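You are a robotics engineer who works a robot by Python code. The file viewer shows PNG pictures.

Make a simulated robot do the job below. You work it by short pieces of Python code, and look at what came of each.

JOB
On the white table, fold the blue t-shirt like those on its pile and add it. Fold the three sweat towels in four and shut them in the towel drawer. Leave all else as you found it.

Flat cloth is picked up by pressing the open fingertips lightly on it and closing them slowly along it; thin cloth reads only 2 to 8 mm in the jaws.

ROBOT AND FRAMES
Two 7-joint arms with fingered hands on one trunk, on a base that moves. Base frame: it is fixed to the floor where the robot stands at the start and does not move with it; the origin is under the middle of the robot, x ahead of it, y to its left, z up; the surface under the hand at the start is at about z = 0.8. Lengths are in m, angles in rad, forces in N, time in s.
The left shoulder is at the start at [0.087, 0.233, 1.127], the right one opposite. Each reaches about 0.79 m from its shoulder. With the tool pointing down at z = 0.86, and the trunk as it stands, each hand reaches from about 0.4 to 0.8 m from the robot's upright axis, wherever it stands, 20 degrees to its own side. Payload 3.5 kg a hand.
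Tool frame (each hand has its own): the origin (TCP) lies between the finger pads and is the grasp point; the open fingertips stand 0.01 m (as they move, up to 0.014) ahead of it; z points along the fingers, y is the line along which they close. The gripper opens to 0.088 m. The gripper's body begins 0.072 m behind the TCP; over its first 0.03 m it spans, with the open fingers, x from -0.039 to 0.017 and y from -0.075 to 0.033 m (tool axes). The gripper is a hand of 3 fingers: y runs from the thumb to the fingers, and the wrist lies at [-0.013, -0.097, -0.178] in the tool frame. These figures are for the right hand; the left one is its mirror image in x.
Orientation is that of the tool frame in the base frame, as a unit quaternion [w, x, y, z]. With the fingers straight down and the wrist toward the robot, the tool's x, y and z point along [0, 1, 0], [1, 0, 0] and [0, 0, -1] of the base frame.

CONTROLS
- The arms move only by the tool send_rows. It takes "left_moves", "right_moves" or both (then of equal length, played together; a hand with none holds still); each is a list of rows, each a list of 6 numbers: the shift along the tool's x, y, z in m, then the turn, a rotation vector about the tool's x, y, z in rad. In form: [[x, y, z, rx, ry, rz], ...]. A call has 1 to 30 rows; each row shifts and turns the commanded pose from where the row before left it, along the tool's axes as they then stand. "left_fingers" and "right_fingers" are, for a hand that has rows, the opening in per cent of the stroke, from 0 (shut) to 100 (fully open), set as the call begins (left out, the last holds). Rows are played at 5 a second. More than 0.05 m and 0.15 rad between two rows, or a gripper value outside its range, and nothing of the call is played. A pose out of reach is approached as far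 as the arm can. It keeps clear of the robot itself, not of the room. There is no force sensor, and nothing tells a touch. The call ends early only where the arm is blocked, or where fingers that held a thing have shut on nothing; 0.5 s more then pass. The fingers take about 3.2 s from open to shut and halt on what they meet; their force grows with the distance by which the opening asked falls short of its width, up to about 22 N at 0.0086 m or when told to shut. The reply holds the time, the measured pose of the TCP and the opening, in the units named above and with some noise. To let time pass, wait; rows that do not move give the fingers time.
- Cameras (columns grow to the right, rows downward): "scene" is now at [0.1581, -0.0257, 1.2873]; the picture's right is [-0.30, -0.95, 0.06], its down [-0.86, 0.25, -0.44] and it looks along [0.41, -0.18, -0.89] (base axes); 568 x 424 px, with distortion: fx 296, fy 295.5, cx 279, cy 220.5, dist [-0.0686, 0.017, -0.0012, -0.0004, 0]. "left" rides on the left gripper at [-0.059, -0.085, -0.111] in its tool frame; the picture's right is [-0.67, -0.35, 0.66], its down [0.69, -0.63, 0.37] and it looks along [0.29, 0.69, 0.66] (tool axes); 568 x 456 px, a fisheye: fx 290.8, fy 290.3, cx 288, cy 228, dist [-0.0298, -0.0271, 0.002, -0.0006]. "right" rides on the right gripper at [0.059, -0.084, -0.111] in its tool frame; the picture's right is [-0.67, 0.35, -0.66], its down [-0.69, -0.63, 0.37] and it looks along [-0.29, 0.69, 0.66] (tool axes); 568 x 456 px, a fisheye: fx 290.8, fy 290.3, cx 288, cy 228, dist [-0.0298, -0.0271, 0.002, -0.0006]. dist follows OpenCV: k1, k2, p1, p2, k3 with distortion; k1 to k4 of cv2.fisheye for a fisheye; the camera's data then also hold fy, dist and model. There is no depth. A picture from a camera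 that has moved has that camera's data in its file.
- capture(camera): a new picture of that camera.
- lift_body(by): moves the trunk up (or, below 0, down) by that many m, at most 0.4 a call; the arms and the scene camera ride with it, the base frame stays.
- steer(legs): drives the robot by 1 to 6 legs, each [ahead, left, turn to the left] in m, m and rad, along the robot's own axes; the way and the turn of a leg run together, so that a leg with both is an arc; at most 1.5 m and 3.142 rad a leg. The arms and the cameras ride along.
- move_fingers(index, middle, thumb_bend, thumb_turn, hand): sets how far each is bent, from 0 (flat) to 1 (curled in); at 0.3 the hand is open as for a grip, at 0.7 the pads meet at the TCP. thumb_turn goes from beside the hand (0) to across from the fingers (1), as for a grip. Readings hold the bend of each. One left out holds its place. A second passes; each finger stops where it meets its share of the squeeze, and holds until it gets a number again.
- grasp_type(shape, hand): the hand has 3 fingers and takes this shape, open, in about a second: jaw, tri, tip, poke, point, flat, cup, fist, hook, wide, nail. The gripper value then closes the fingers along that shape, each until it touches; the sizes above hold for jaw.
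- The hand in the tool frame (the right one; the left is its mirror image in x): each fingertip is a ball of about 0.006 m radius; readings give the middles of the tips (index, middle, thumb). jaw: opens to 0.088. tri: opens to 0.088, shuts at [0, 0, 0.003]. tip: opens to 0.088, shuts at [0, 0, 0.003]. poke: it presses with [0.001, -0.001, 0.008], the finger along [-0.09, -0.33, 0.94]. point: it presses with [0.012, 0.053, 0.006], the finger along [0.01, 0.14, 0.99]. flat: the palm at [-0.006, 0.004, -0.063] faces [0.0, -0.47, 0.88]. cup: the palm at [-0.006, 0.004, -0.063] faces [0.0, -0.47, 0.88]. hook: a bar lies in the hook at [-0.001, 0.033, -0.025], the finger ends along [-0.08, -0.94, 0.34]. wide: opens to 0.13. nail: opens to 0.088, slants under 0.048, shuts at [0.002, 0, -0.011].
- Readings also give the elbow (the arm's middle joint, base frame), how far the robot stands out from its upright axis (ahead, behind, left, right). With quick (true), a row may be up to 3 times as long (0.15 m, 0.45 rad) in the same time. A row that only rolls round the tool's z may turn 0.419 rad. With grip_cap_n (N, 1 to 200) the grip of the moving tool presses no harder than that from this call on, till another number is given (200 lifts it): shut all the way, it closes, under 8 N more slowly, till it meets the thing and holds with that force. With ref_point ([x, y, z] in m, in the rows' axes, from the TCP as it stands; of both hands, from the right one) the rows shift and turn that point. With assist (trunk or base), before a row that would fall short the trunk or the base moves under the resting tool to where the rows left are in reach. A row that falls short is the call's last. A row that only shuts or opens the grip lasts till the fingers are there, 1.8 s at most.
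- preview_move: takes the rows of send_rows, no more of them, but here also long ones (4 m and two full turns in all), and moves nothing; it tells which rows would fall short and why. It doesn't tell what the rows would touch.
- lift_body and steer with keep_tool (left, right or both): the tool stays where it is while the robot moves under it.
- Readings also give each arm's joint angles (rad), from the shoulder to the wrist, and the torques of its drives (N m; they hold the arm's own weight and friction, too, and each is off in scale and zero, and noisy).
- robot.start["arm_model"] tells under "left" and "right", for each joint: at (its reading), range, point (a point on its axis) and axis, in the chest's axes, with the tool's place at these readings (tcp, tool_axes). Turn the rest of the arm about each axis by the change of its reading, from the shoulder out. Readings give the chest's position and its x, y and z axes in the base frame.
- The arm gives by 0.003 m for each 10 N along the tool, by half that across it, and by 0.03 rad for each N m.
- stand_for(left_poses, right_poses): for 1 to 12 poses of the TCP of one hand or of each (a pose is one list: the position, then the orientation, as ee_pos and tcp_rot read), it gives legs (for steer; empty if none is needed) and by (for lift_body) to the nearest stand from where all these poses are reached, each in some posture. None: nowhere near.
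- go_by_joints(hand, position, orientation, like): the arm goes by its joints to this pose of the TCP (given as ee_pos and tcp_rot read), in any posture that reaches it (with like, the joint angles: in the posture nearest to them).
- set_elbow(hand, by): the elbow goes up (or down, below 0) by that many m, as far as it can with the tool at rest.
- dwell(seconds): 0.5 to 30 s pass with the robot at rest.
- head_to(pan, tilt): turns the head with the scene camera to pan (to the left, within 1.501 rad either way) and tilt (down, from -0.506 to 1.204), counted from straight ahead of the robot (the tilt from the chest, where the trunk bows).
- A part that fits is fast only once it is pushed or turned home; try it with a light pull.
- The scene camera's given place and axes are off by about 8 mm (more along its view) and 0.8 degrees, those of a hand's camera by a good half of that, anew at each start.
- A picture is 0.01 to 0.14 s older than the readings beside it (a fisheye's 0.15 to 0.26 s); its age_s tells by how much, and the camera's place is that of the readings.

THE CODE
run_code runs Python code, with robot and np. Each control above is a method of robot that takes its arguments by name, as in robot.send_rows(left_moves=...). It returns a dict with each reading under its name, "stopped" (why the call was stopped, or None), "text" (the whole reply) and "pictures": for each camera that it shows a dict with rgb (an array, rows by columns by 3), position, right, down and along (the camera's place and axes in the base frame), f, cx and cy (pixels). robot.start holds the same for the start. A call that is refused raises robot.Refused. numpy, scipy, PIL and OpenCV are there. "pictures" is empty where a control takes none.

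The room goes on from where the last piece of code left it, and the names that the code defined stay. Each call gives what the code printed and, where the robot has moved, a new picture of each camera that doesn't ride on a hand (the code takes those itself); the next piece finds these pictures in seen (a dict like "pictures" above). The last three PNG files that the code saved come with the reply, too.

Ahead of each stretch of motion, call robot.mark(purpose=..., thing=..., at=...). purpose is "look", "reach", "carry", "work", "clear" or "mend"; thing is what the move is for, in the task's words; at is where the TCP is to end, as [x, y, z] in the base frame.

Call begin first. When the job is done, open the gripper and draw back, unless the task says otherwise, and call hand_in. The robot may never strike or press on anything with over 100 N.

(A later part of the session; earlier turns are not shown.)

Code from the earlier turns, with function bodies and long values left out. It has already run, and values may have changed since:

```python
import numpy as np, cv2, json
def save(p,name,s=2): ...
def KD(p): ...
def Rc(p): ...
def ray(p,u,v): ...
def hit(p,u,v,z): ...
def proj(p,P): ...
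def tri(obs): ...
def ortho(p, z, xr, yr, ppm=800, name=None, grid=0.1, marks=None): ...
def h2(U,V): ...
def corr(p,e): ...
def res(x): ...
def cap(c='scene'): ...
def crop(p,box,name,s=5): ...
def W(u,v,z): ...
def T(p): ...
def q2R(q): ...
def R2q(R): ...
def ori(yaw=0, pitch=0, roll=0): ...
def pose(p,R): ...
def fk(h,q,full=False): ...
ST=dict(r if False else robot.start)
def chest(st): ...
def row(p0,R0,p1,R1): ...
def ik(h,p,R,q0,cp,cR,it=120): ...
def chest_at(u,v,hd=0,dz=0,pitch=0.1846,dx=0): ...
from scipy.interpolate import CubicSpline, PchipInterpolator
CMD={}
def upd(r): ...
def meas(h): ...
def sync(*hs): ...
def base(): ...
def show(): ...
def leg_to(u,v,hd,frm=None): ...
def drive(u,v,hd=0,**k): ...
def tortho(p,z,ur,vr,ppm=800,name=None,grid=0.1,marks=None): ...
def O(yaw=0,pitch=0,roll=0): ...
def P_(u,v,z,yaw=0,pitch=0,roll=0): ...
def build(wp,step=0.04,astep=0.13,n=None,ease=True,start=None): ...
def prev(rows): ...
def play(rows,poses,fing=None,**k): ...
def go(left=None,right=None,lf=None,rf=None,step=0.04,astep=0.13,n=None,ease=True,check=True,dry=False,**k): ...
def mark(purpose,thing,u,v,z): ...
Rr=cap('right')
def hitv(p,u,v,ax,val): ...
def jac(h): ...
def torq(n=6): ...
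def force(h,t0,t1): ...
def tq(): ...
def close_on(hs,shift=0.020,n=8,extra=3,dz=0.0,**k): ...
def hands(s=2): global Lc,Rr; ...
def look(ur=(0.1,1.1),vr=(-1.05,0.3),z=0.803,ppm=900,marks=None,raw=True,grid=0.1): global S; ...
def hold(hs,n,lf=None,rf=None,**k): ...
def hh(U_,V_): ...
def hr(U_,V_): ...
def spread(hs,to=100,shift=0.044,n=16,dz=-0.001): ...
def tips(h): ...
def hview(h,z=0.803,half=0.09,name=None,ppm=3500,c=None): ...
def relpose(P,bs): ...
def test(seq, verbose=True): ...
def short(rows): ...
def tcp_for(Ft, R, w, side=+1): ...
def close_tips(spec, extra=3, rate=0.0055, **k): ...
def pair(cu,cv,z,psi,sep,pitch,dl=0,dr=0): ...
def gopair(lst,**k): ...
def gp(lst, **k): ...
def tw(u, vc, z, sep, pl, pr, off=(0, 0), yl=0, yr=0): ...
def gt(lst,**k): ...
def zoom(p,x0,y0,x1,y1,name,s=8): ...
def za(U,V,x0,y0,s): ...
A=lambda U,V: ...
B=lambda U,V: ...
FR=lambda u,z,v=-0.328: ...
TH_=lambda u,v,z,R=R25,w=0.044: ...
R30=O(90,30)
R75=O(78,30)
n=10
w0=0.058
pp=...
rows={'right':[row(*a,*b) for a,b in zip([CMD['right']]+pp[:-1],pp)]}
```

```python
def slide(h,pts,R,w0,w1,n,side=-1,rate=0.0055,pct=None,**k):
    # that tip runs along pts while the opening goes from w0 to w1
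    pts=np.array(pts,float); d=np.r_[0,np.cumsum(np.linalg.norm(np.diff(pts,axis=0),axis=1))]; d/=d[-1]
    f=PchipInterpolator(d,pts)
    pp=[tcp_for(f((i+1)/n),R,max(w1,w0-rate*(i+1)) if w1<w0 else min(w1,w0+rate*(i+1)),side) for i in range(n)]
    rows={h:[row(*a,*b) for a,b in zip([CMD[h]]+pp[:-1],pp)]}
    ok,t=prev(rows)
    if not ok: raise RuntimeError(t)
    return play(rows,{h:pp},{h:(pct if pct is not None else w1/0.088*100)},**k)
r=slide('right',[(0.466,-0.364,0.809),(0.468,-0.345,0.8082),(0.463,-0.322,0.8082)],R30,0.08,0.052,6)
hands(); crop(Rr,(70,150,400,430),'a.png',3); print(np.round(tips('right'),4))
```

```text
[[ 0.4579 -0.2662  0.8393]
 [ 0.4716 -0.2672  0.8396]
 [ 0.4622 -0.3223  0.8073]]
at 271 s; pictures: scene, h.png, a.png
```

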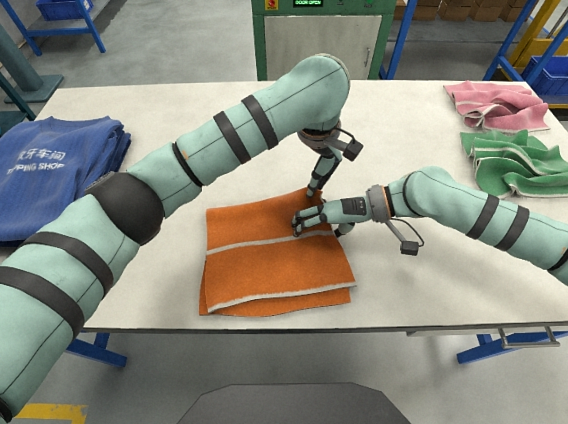

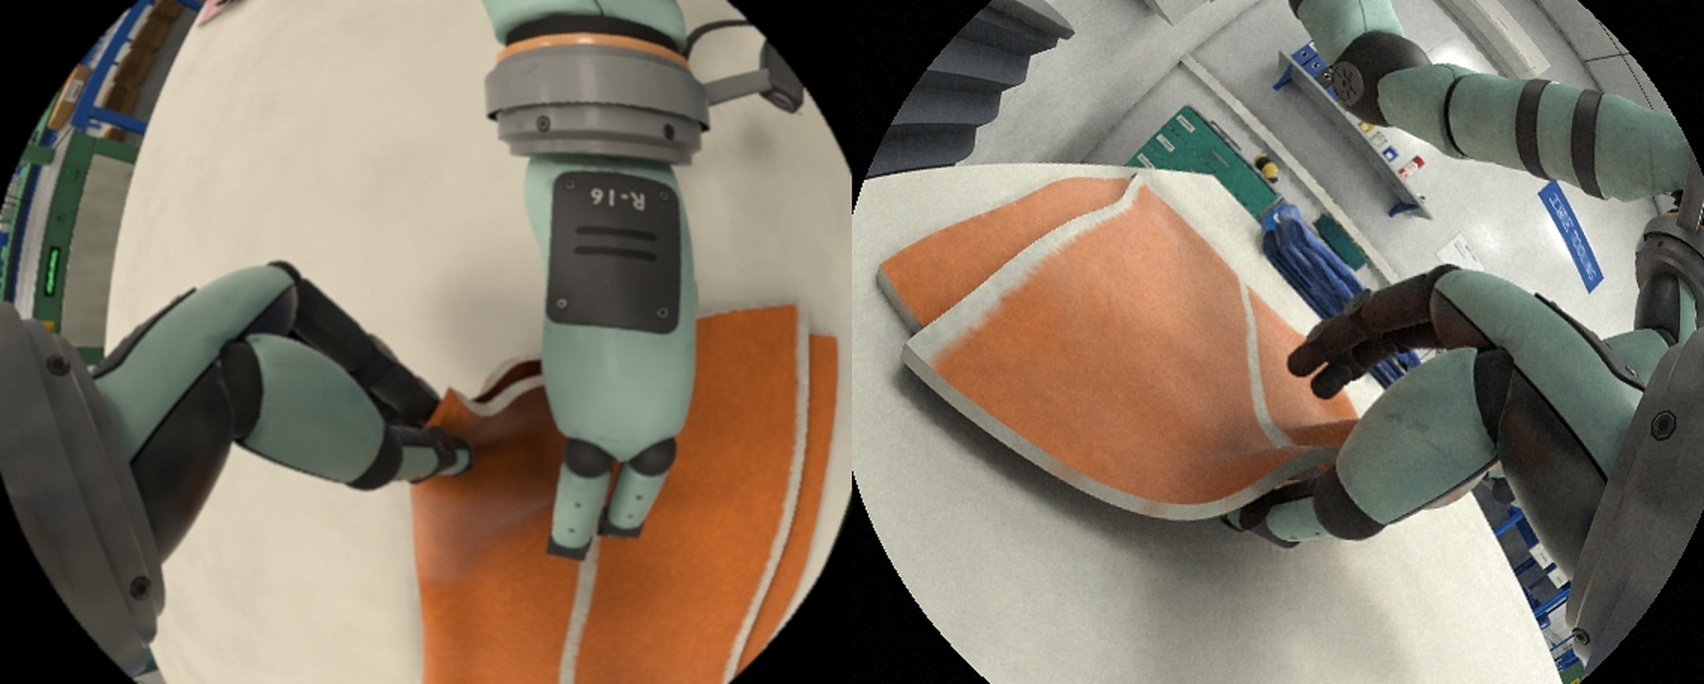

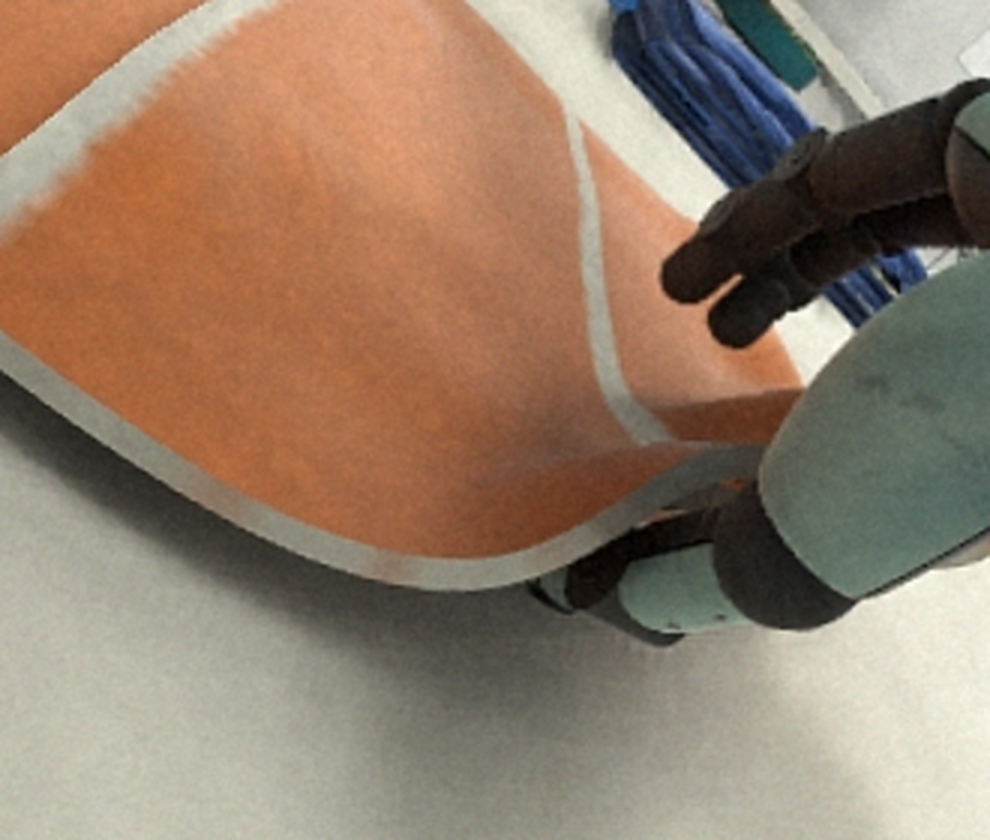

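```python
r=slide('right',[(0.463,-0.322,0.8082),(0.42,-0.325,0.8080),(0.382,-0.330,0.8080)],R30,0.052,0.024,12,rate=0.004)
hands(); crop(Rr,(70,150,400,430),'a.png',3); look(ur=(0.28,0.6),vr=(-0.42,-0.05),ppm=3000,z=0.808,raw=False,grid=0.02); print(np.round(tips('right'),4))
```

```text
[[ 0.377  -0.2994  0.8247]
 [ 0.3902 -0.2993  0.8236]
 [ 0.3813 -0.3299  0.8077]]
at 273 s; pictures: scene, h.png, a.png, o.png
```

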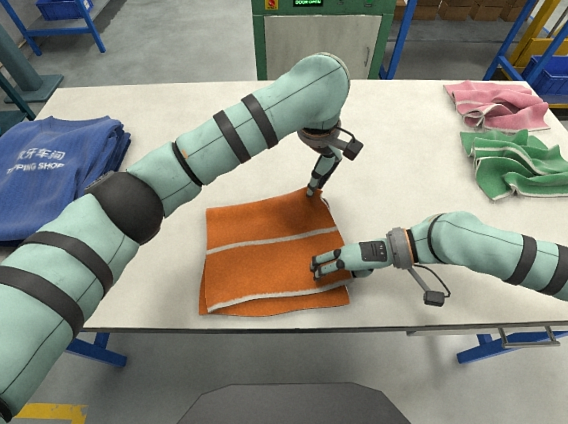

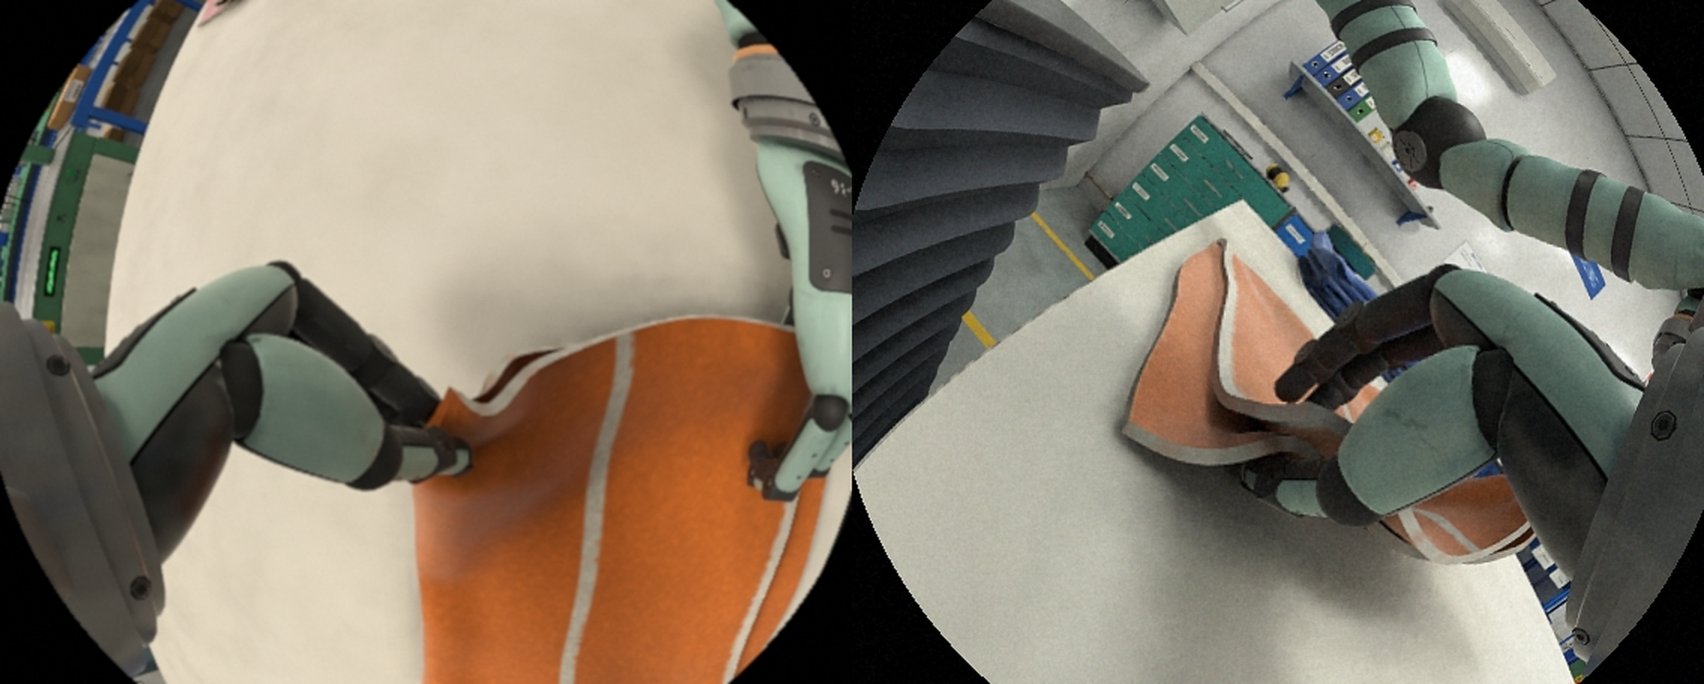

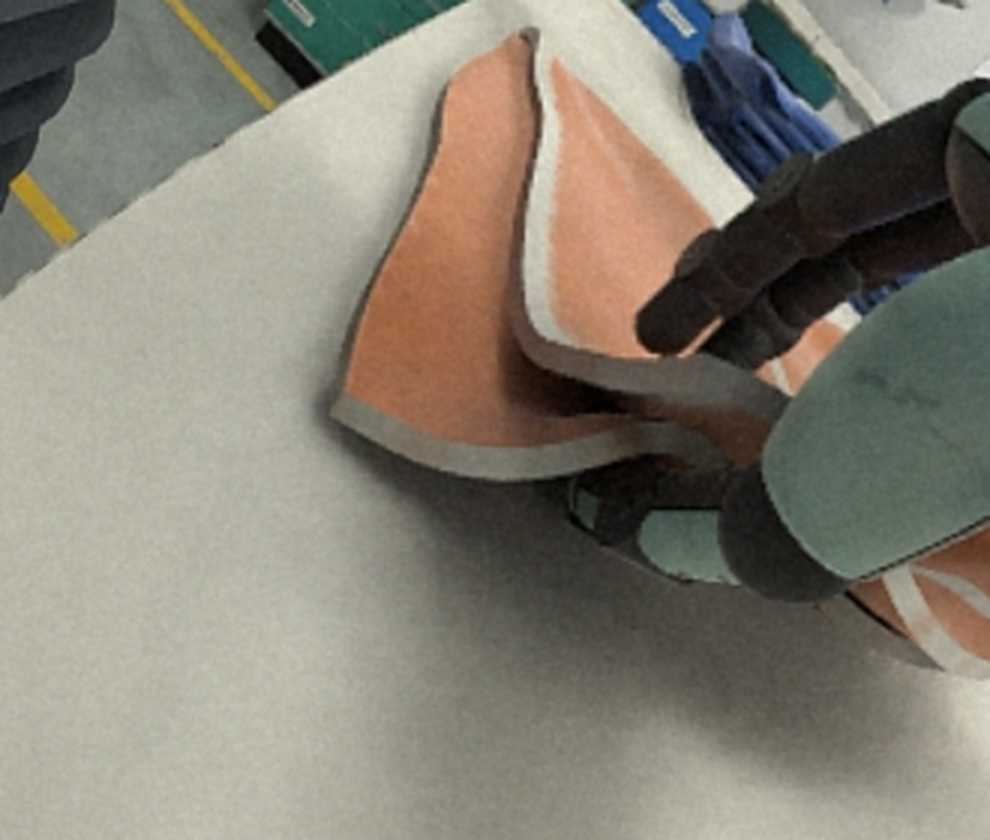

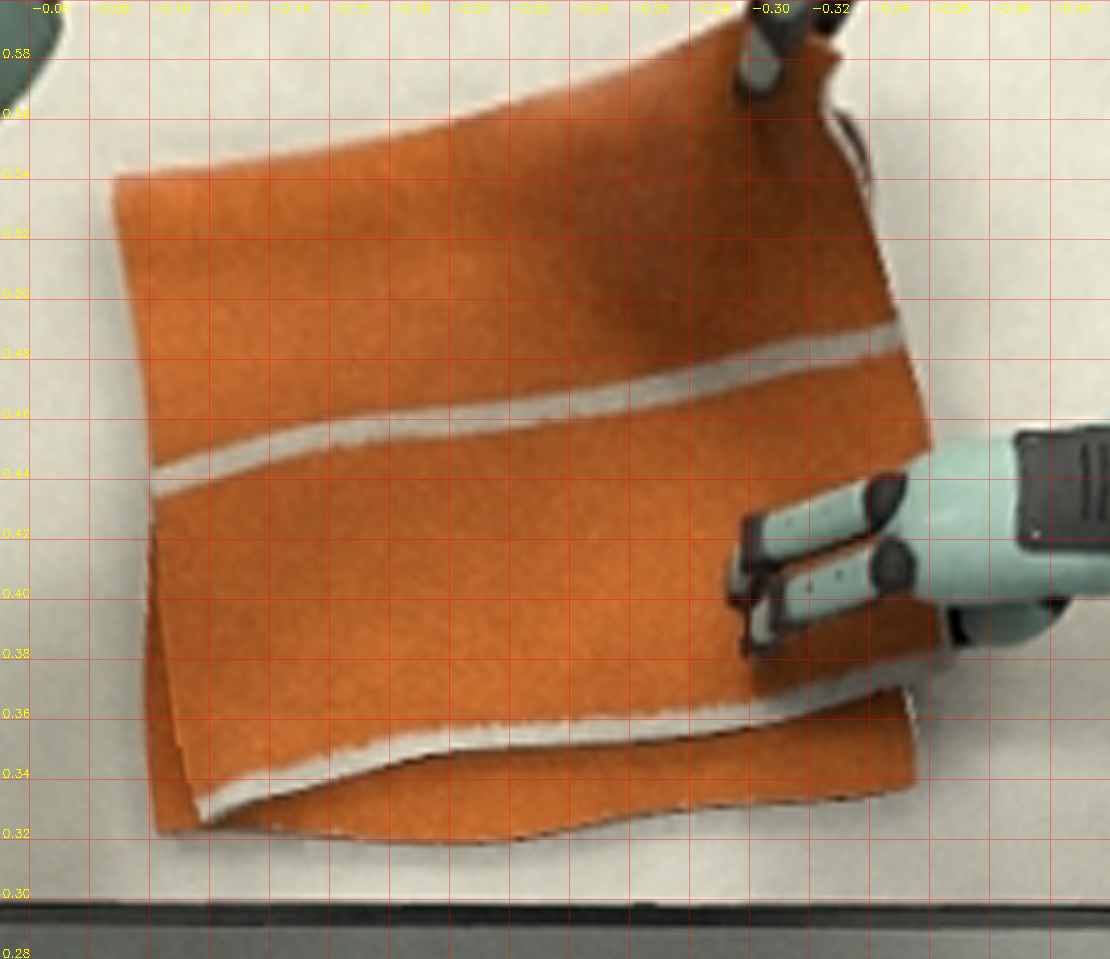

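```python
r=close_tips({'right':((0.382,-0.330,0.8080),(0.383,-0.327,0.8105),R30,0.024,-1)},grip_cap_n=12)
print(ST['right_fingertips'])
mark('work','orange towel',0.368,-0.126,0.838)
Lw=[P_(0.530,-0.288,0.887,-55,-22),P_(0.529,-0.232,0.905,-85,-3),P_(0.526,-0.165,0.888,-105,18),P_(0.523,-0.116,0.840,-115,28)]
Rw=[P_(0.380,-0.305,0.865,90,15),P_(0.376,-0.245,0.903,90,-5),P_(0.372,-0.175,0.888,90,-25),P_(0.368,-0.126,0.840,90,-35)]
if go(left=Lw,right=Rw,step=0.018,dry=True) and ST['right_fingertips'][2][1]<-0.008:
    r=go(left=Lw,right=Rw,step=0.018)
show(); hands(); look(ur=(0.28,0.6),vr=(-0.35,0.02),ppm=3000,z=0.812,raw=True,grid=0.02)
```

```text
[[0.0057, 0.0049, 0.0041], [-0.0088, 0.0044, 0.0047], [-0.0001, -0.011, 0.0041]]
18 every row is in reach
t 280.5 base [ 0.019 -0.25 ] 0.004 chest [ 0.047 -0.249  1.116] pitch 0.182
  left [ 0.5228 -0.1156  0.8392] cmd [ 0.523 -0.116  0.84 ] w 0.0 z [-0.2  -0.42 -0.88] y [-0.38 -0.8   0.47] elb [0.32 0.08 0.93] q [ 0.91  0.49 -0.26  1.1   2.59 -2.27 -0.69]
  right [ 0.3675 -0.1263  0.8382] cmd [ 0.368 -0.126  0.84 ] w 0.0 z [-0.   -0.57 -0.82] y [-0.    0.82 -0.57] elb [ 0.39 -0.38  1.13] q [ 1.84  0.12 -1.58  1.48  2.03 -1.44  0.57]
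at 281 s; pictures: scene, h.png, s.png, o.png
```

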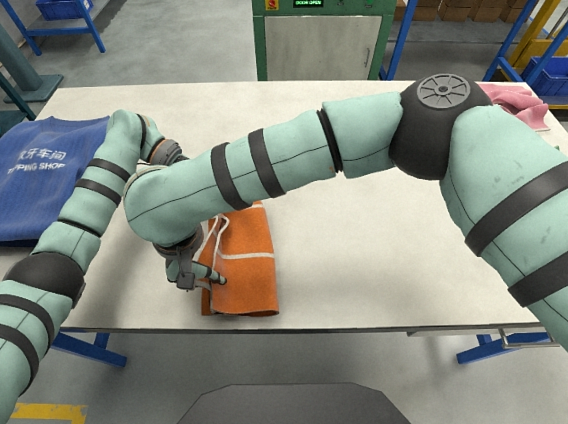

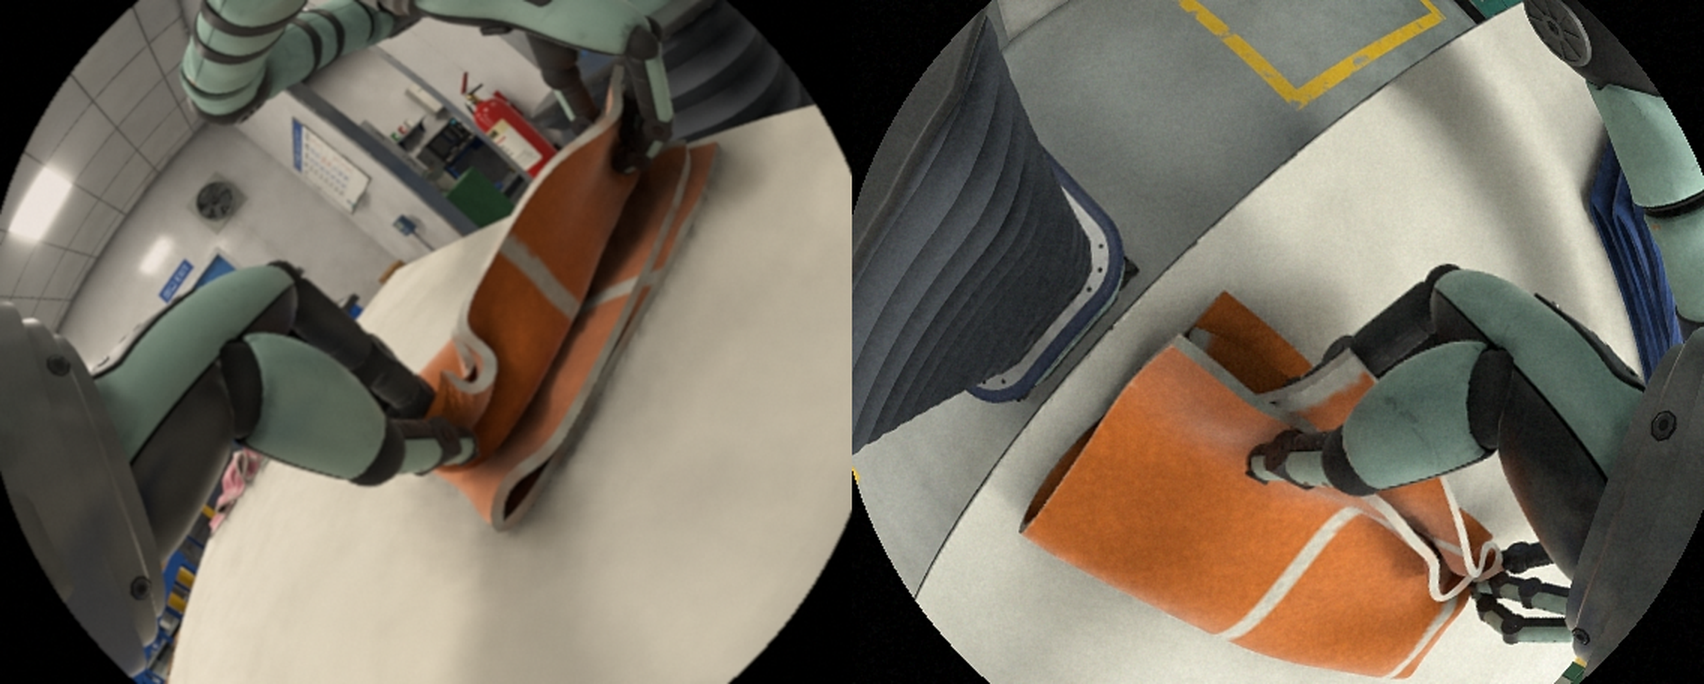

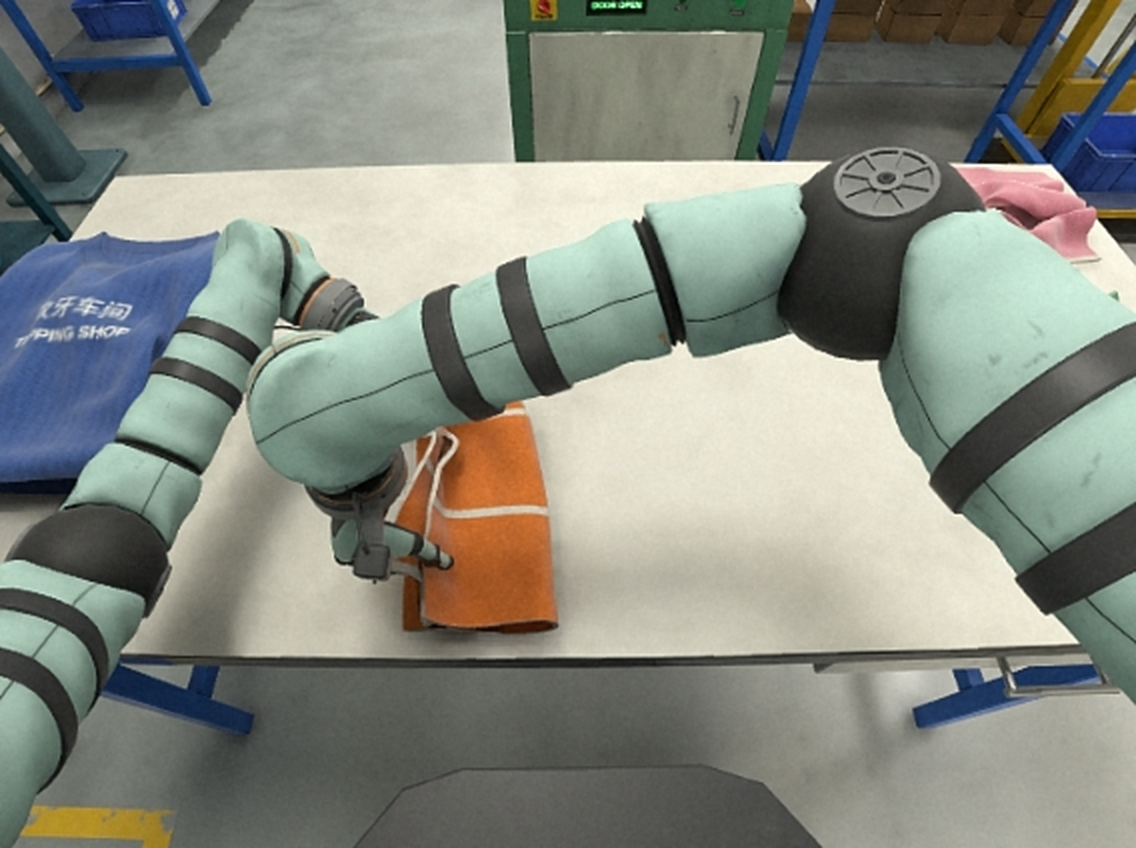

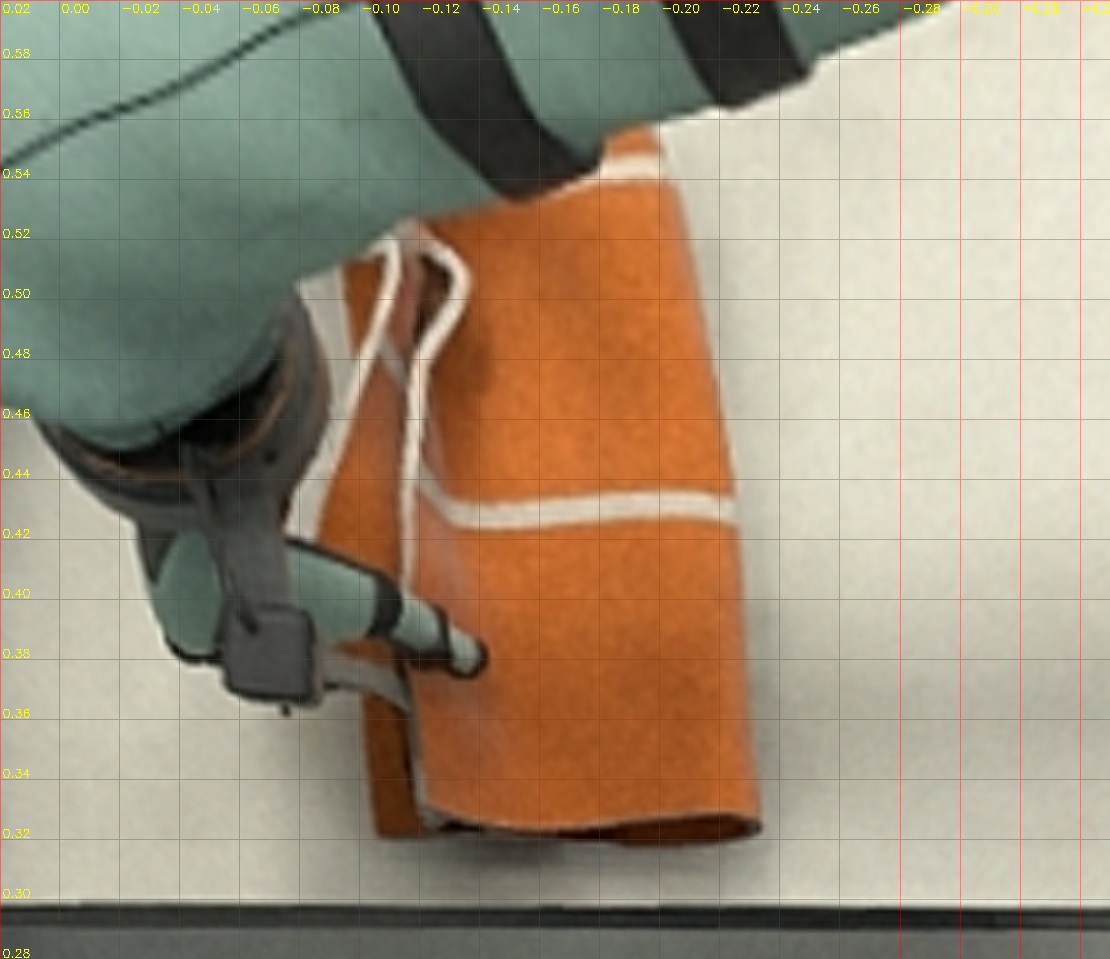

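```python
RRe=O(90,-35); RLe=O(-115,28)
def slide2(spec,n,rate=0.0055,**k):
    # spec: hand -> (pts,R,w0,w1,side)
    rows={};poses={};fing={}
    for h,(pts,R,w0,w1,side) in spec.items():
        pts=np.array(pts,float); d=np.r_[0,np.cumsum(np.linalg.norm(np.diff(pts,axis=0),axis=1)+1e-6)]; d/=d[-1]
        f=PchipInterpolator(d,pts)
        pp=[tcp_for(f((i+1)/n),R,max(w1,w0-rate*(i+1)) if w1<w0 else min(w1,w0+rate*(i+1)),side) for i in range(n)]
        poses[h]=pp; rows[h]=[row(*a,*b) for a,b in zip([CMD[h]]+pp[:-1],pp)]; fing[h]=w1/0.088*100
    ok,t=prev(rows)
    if not ok: raise RuntimeError(t)
    return play(rows,poses,fing,**k)
r=go(left=[P_(0.524,-0.116,0.829,-115,28)],right=[P_(0.368,-0.124,0.827,90,-35)],n=3)
mark('clear','orange towel',0.40,-0.12,0.95)
r=slide2({'left':([(0.527,-0.111,0.823),(0.533,-0.096,0.819),(0.540,-0.079,0.812),(0.547,-0.064,0.812)],RLe,0.002,0.024,-1),
          'right':([(0.368,-0.120,0.820),(0.368,-0.102,0.817),(0.368,-0.083,0.810),(0.368,-0.062,0.810)],RRe,0.002,0.024,+1)},10)
r=go(left=[P_(0.538,-0.072,0.86,-110,24),P_(0.50,-0.07,0.95,-60,12),P_(0.47,-0.12,0.98,-10,15)],
     right=[P_(0.366,-0.075,0.865,88,-30),P_(0.38,-0.21,0.95,55,-5),P_(0.45,-0.36,0.98,10,15)],lf=45,rf=45,step=0.04)
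show(); hands(); look(ur=(0.28,0.6),vr=(-0.35,0.02),ppm=3000,z=0.815,raw=True,grid=0.02)
```

```text
Traceback (most recent call last):
  File "code107", line 18, in <module>
    r=go(left=[P_(0.538,-0.072,0.86,-110,24),P_(0.50,-0.07,0.95,-60,12),P_(0.47,-0.12,0.98,-10,15)],
  File "code10", line 57, in go
    if not ok: raise RuntimeError(t)
               ^^^^^^^^^^^^^^^^^^^^^
RuntimeError: right hand would fall short: row 17 (row 17: joint 4, 6 at its end (1 is at the shoulder); short by 0.01 m and 0.052 rad; the last pose is in reach with the trunk moved by -0.05 m; with assist the robot looks for a place from which the rows are in reach)
at 284 s; pictures: scene
```

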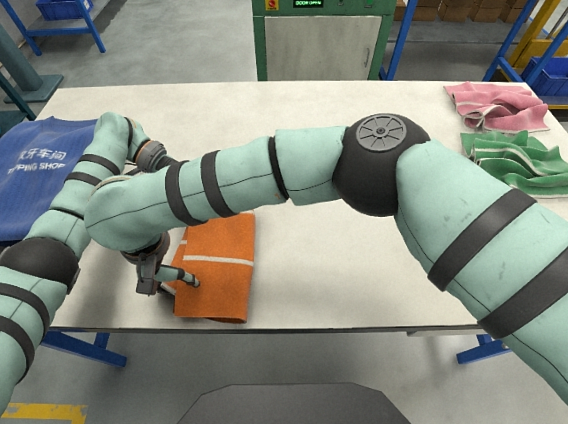

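```python
show(); print(ST['left_fingertips'],ST['right_fingertips']); hands(); look(ur=(0.28,0.6),vr=(-0.30,0.07),ppm=3000,z=0.815,raw=True,grid=0.02)
```

```text
t 284.1 base [ 0.019 -0.25 ] 0.004 chest [ 0.047 -0.249  1.116] pitch 0.182
  left [ 0.5405 -0.0769  0.8221] cmd [ 0.5409 -0.0771  0.8231] w 0.0241 z [-0.2  -0.43 -0.88] y [-0.38 -0.8   0.47] elb [0.33 0.09 0.95] q [ 0.98  0.52 -0.27  0.87  2.65 -2.38 -0.79]
  right [ 0.3673 -0.0754  0.8227] cmd [ 0.368  -0.075   0.8228] w 0.0236 z [-0.   -0.57 -0.82] y [-0.    0.82 -0.57] elb [ 0.37 -0.33  1.11] q [ 1.82 -0.08 -1.57  1.2   2.05 -1.47  0.49]
[[-0.0053, 0.0182, 0.0028], [0.0085, 0.0178, 0.0044], [0.0001, -0.0193, 0.004]] [[0.0054, 0.016, 0.0023], [-0.0086, 0.0157, 0.0028], [0.0002, -0.0193, 0.0022]]
at 284 s; pictures: h.png, s.png, o.png
```

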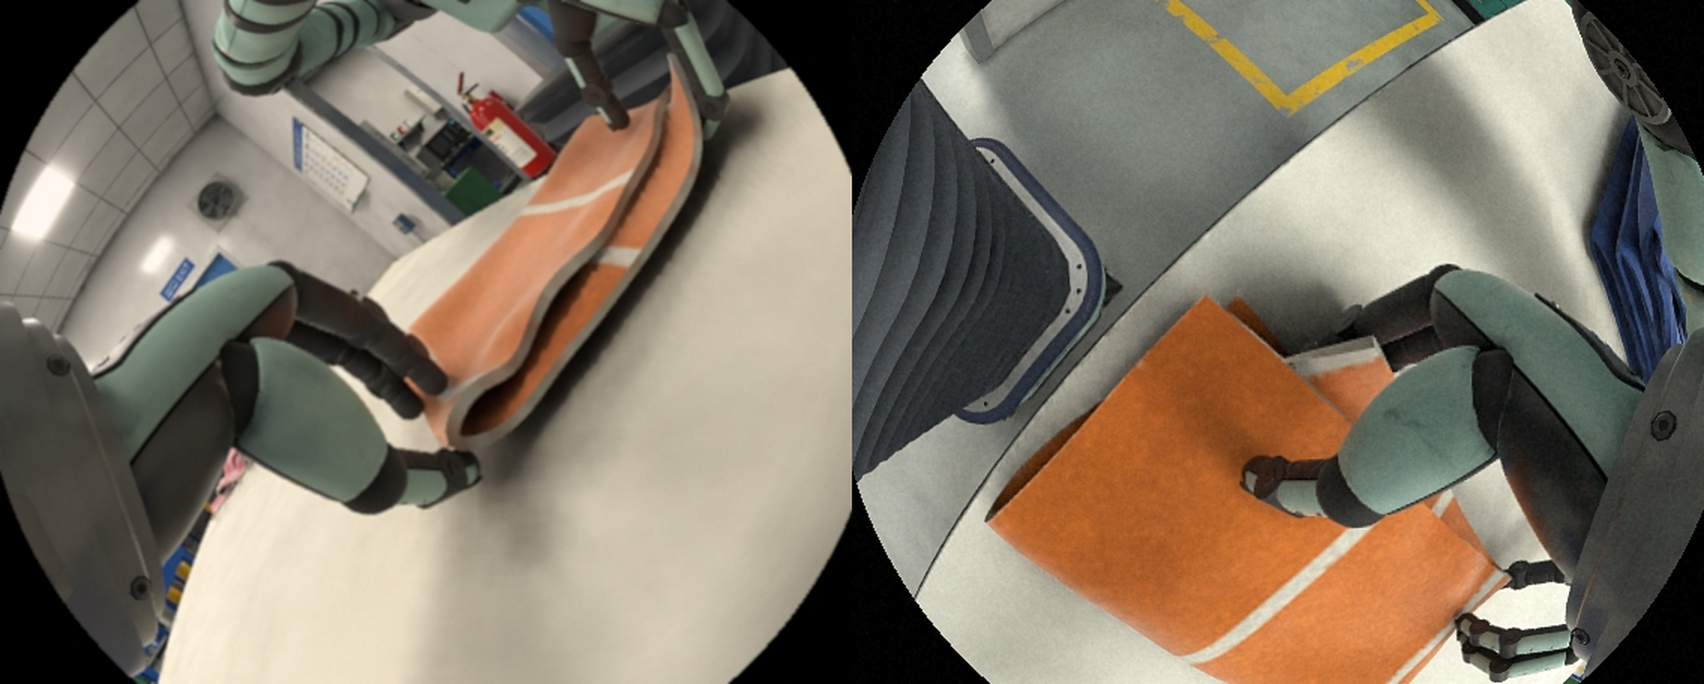

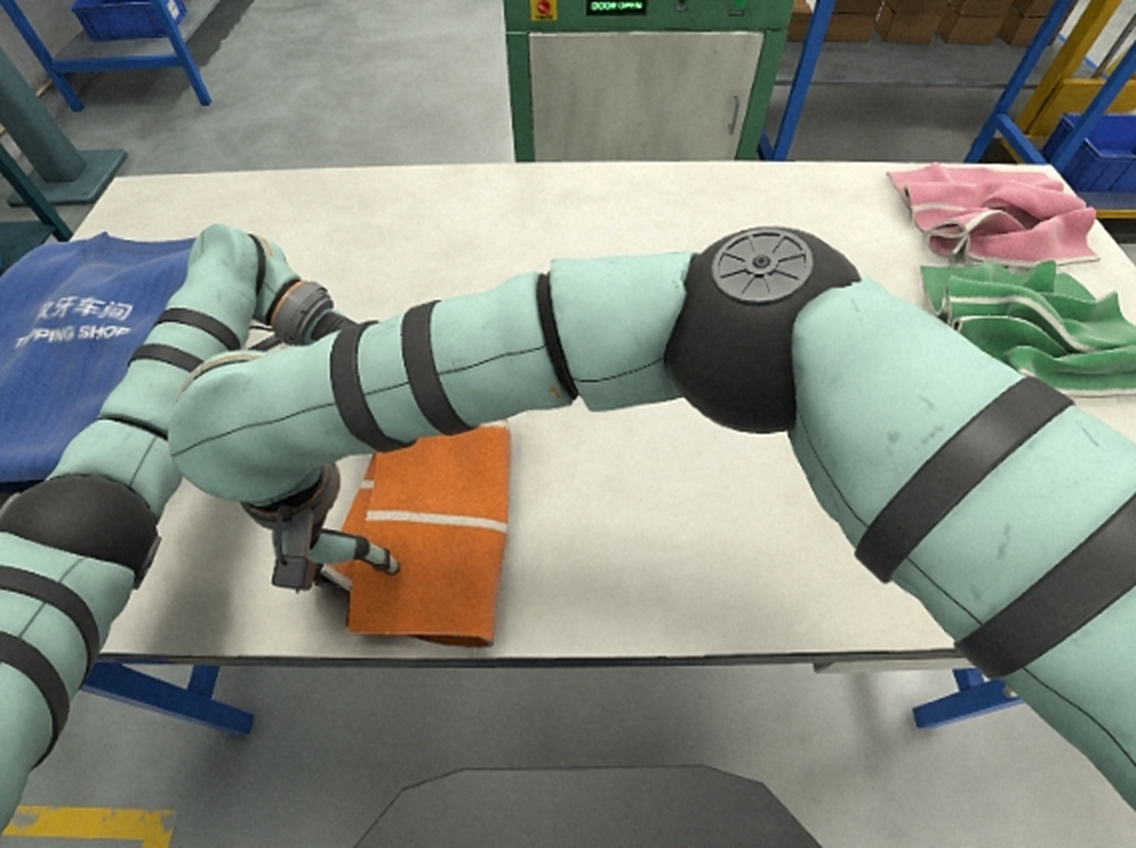

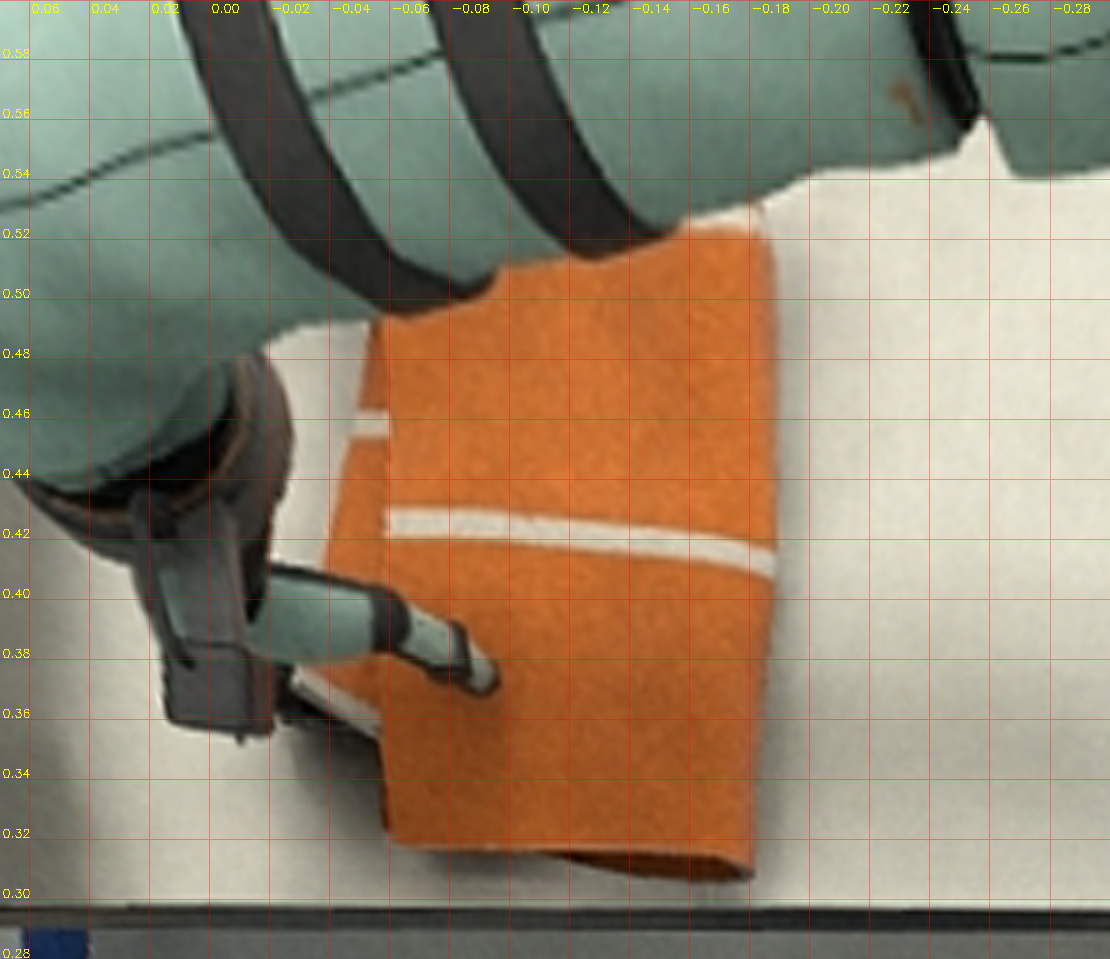

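```python
Lw=[P_(0.548,-0.064,0.842,-113,26),P_(0.548,-0.05,0.885,-105,22),P_(0.53,-0.04,0.94,-75,15),P_(0.50,-0.06,0.98,-40,12),P_(0.48,-0.10,0.99,-10,10)]
Rw=[tcp_for((0.368,-0.045,0.8115),RRe,0.04,+1),tcp_for((0.368,-0.020,0.822),RRe,0.045,+1),P_(0.37,-0.06,0.90,85,-28),P_(0.41,-0.21,0.96,55,-8),P_(0.48,-0.36,0.98,10,5)]
if go(left=Lw,right=Rw,step=0.03,dry=True):
    r=go(left=Lw,right=Rw,lf=50,rf=50,step=0.03)
    show(); hands(); look(ur=(0.28,0.6),vr=(-0.30,0.07),ppm=3000,z=0.815,raw=True,grid=0.02)
```

```text
21 right hand would fall short: row 3 (row 3: the arm would meet the robot's body; short by 0.017 m and 0.0 rad; another posture of the arm reaches the last pose; with assist the robot looks for a place from which the rows are in reach)
at 284 s; pictures: scene
```

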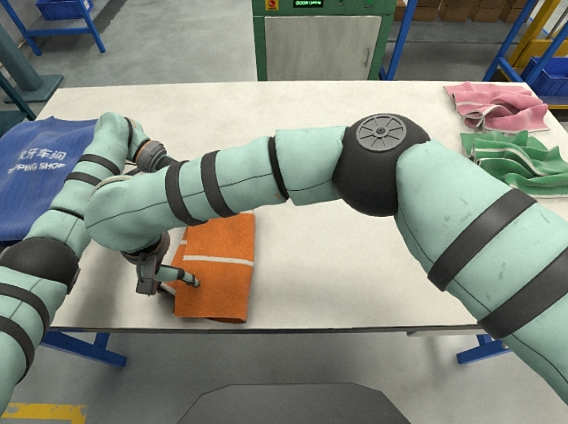

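```python
Rw=[tcp_for((0.356,-0.049,0.815),O(90,-34),0.04,+1),tcp_for((0.335,-0.040,0.828),O(90,-28),0.044,+1),P_(0.345,-0.09,0.90,85,-22),P_(0.41,-0.22,0.96,55,-8),P_(0.48,-0.36,0.98,10,5)]
if go(left=Lw,right=Rw,step=0.03,dry=True):
    r=go(left=Lw,right=Rw,lf=50,rf=50,step=0.03)
    show(); hands(); look(ur=(0.28,0.6),vr=(-0.30,0.07),ppm=3000,z=0.815,raw=True,grid=0.02)
```

```text
20 every row is in reach
t 288.9 base [ 0.019 -0.25 ] 0.004 chest [ 0.047 -0.25   1.115] pitch 0.183
  left [ 0.48   -0.1001  0.9898] cmd [ 0.48 -0.1   0.99] w 0.0419 z [ 0.17 -0.03 -0.98] y [ 0.97 -0.17  0.17] elb [0.31 0.18 1.01] q [ 0.99  0.94 -0.5   2.42  1.5  -2.15  1.79]
  right [ 0.48   -0.3604  0.9787] cmd [ 0.48 -0.36  0.98] w 0.044 z [ 0.08  0.02 -1.  ] y [0.98 0.18 0.08] elb [ 0.33 -0.67  1.23] q [ 1.91  1.19 -1.58  2.36  1.39 -1.43  2.01]
at 289 s; pictures: scene, h.png, s.png, o.png
```

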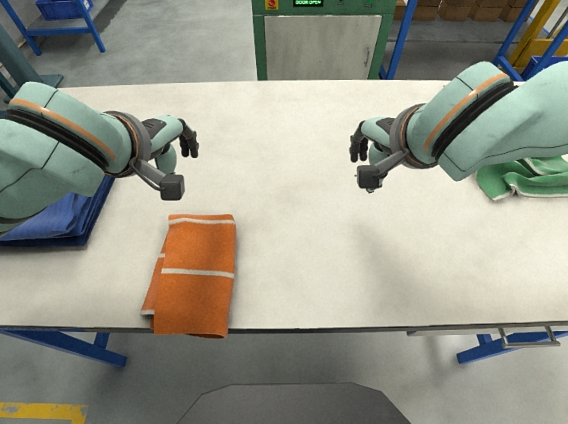

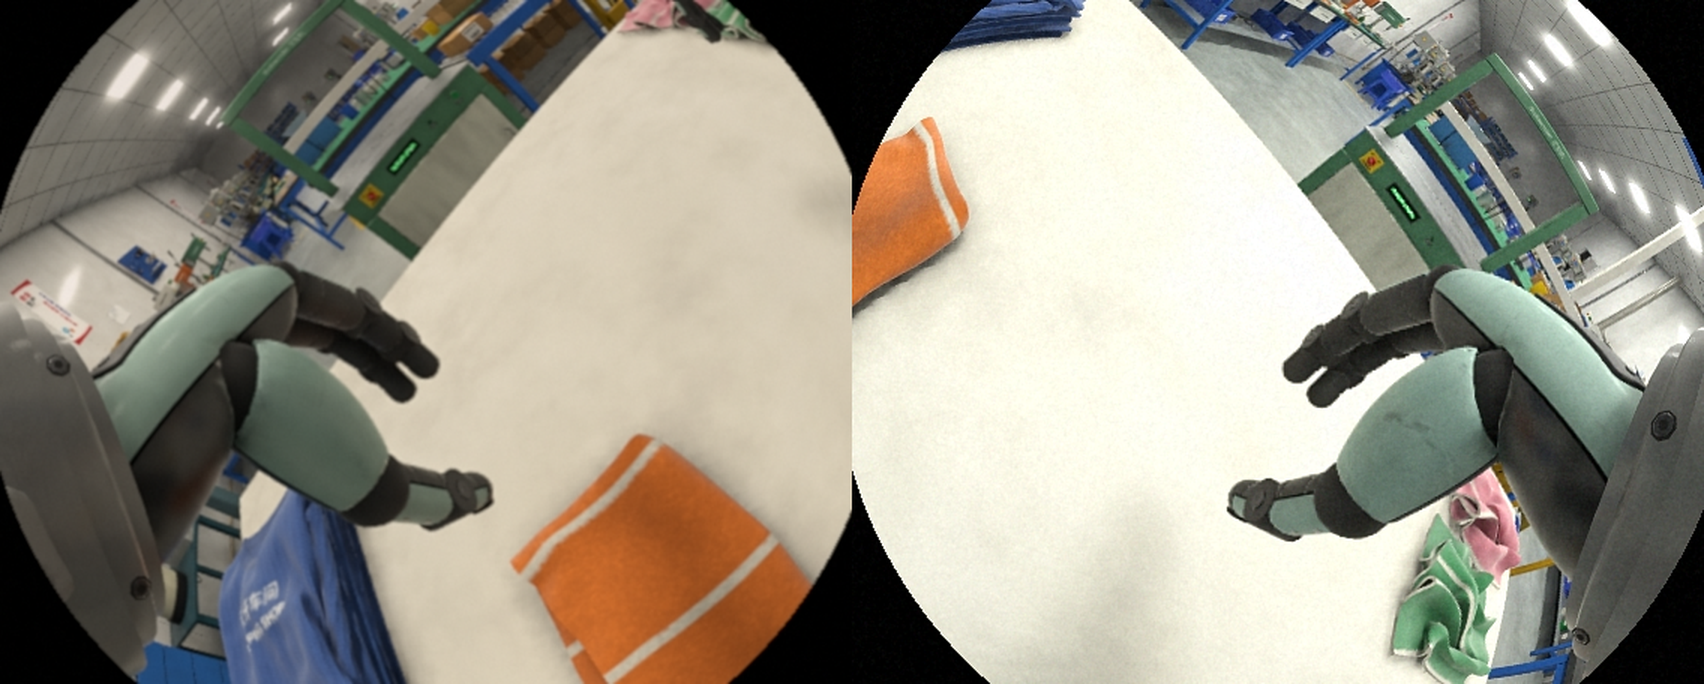

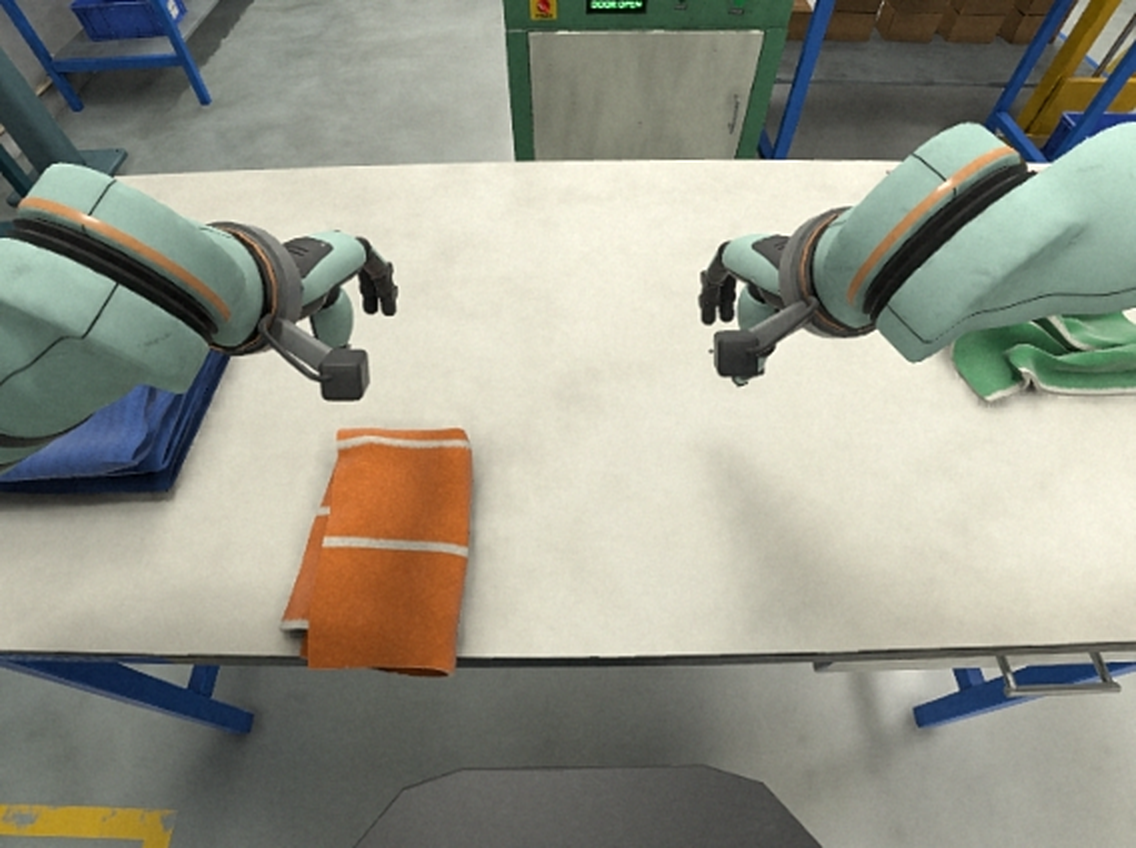

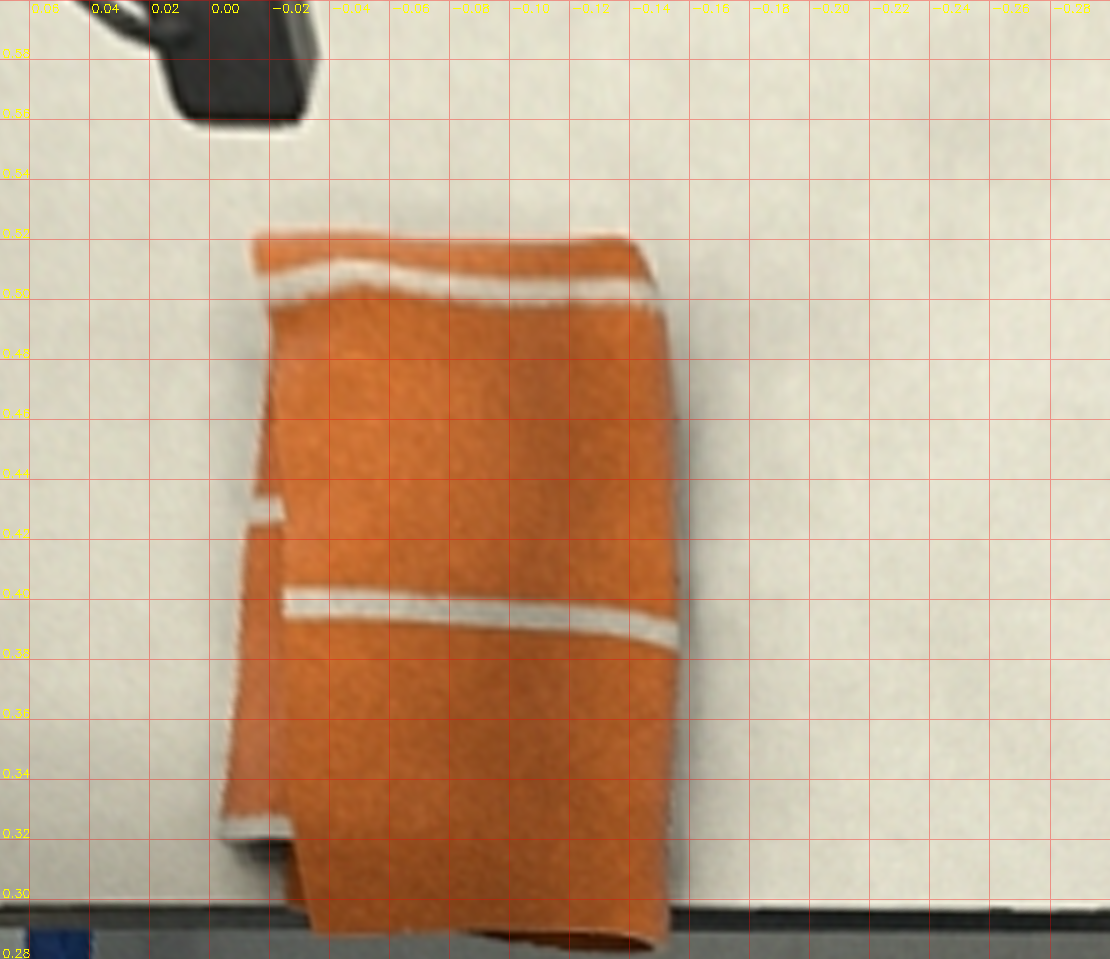

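```python
mark('reach','green towel',0.45,-0.79,0.98)
r=drive(-0.03,-0.80,0)
show(); hands(); look(ur=(0.45,1.05),vr=(-1.08,-0.55),ppm=1900,z=0.81,raw=True,grid=0.05)
```

```text
t 292.0 base [-0.029 -0.808] 0.01 chest [ 0.002 -0.811  1.115] pitch 0.183
  left [ 0.4339 -0.6579  0.9895] cmd [ 0.4339 -0.6579  0.9895] w 0.0419 z [ 0.17 -0.03 -0.98] y [ 0.97 -0.17  0.18] elb [ 0.26 -0.37  1.01] q [ 0.99  0.94 -0.49  2.42  1.5  -2.15  1.79]
  right [ 0.4352 -0.9178  0.978 ] cmd [ 0.4352 -0.9178  0.978 ] w 0.044 z [ 0.08  0.02 -1.  ] y [0.98 0.18 0.08] elb [ 0.28 -1.22  1.23] q [ 1.91  1.19 -1.58  2.36  1.39 -1.44  2.01]
at 292 s; pictures: scene, h.png, s.png, o.png
```

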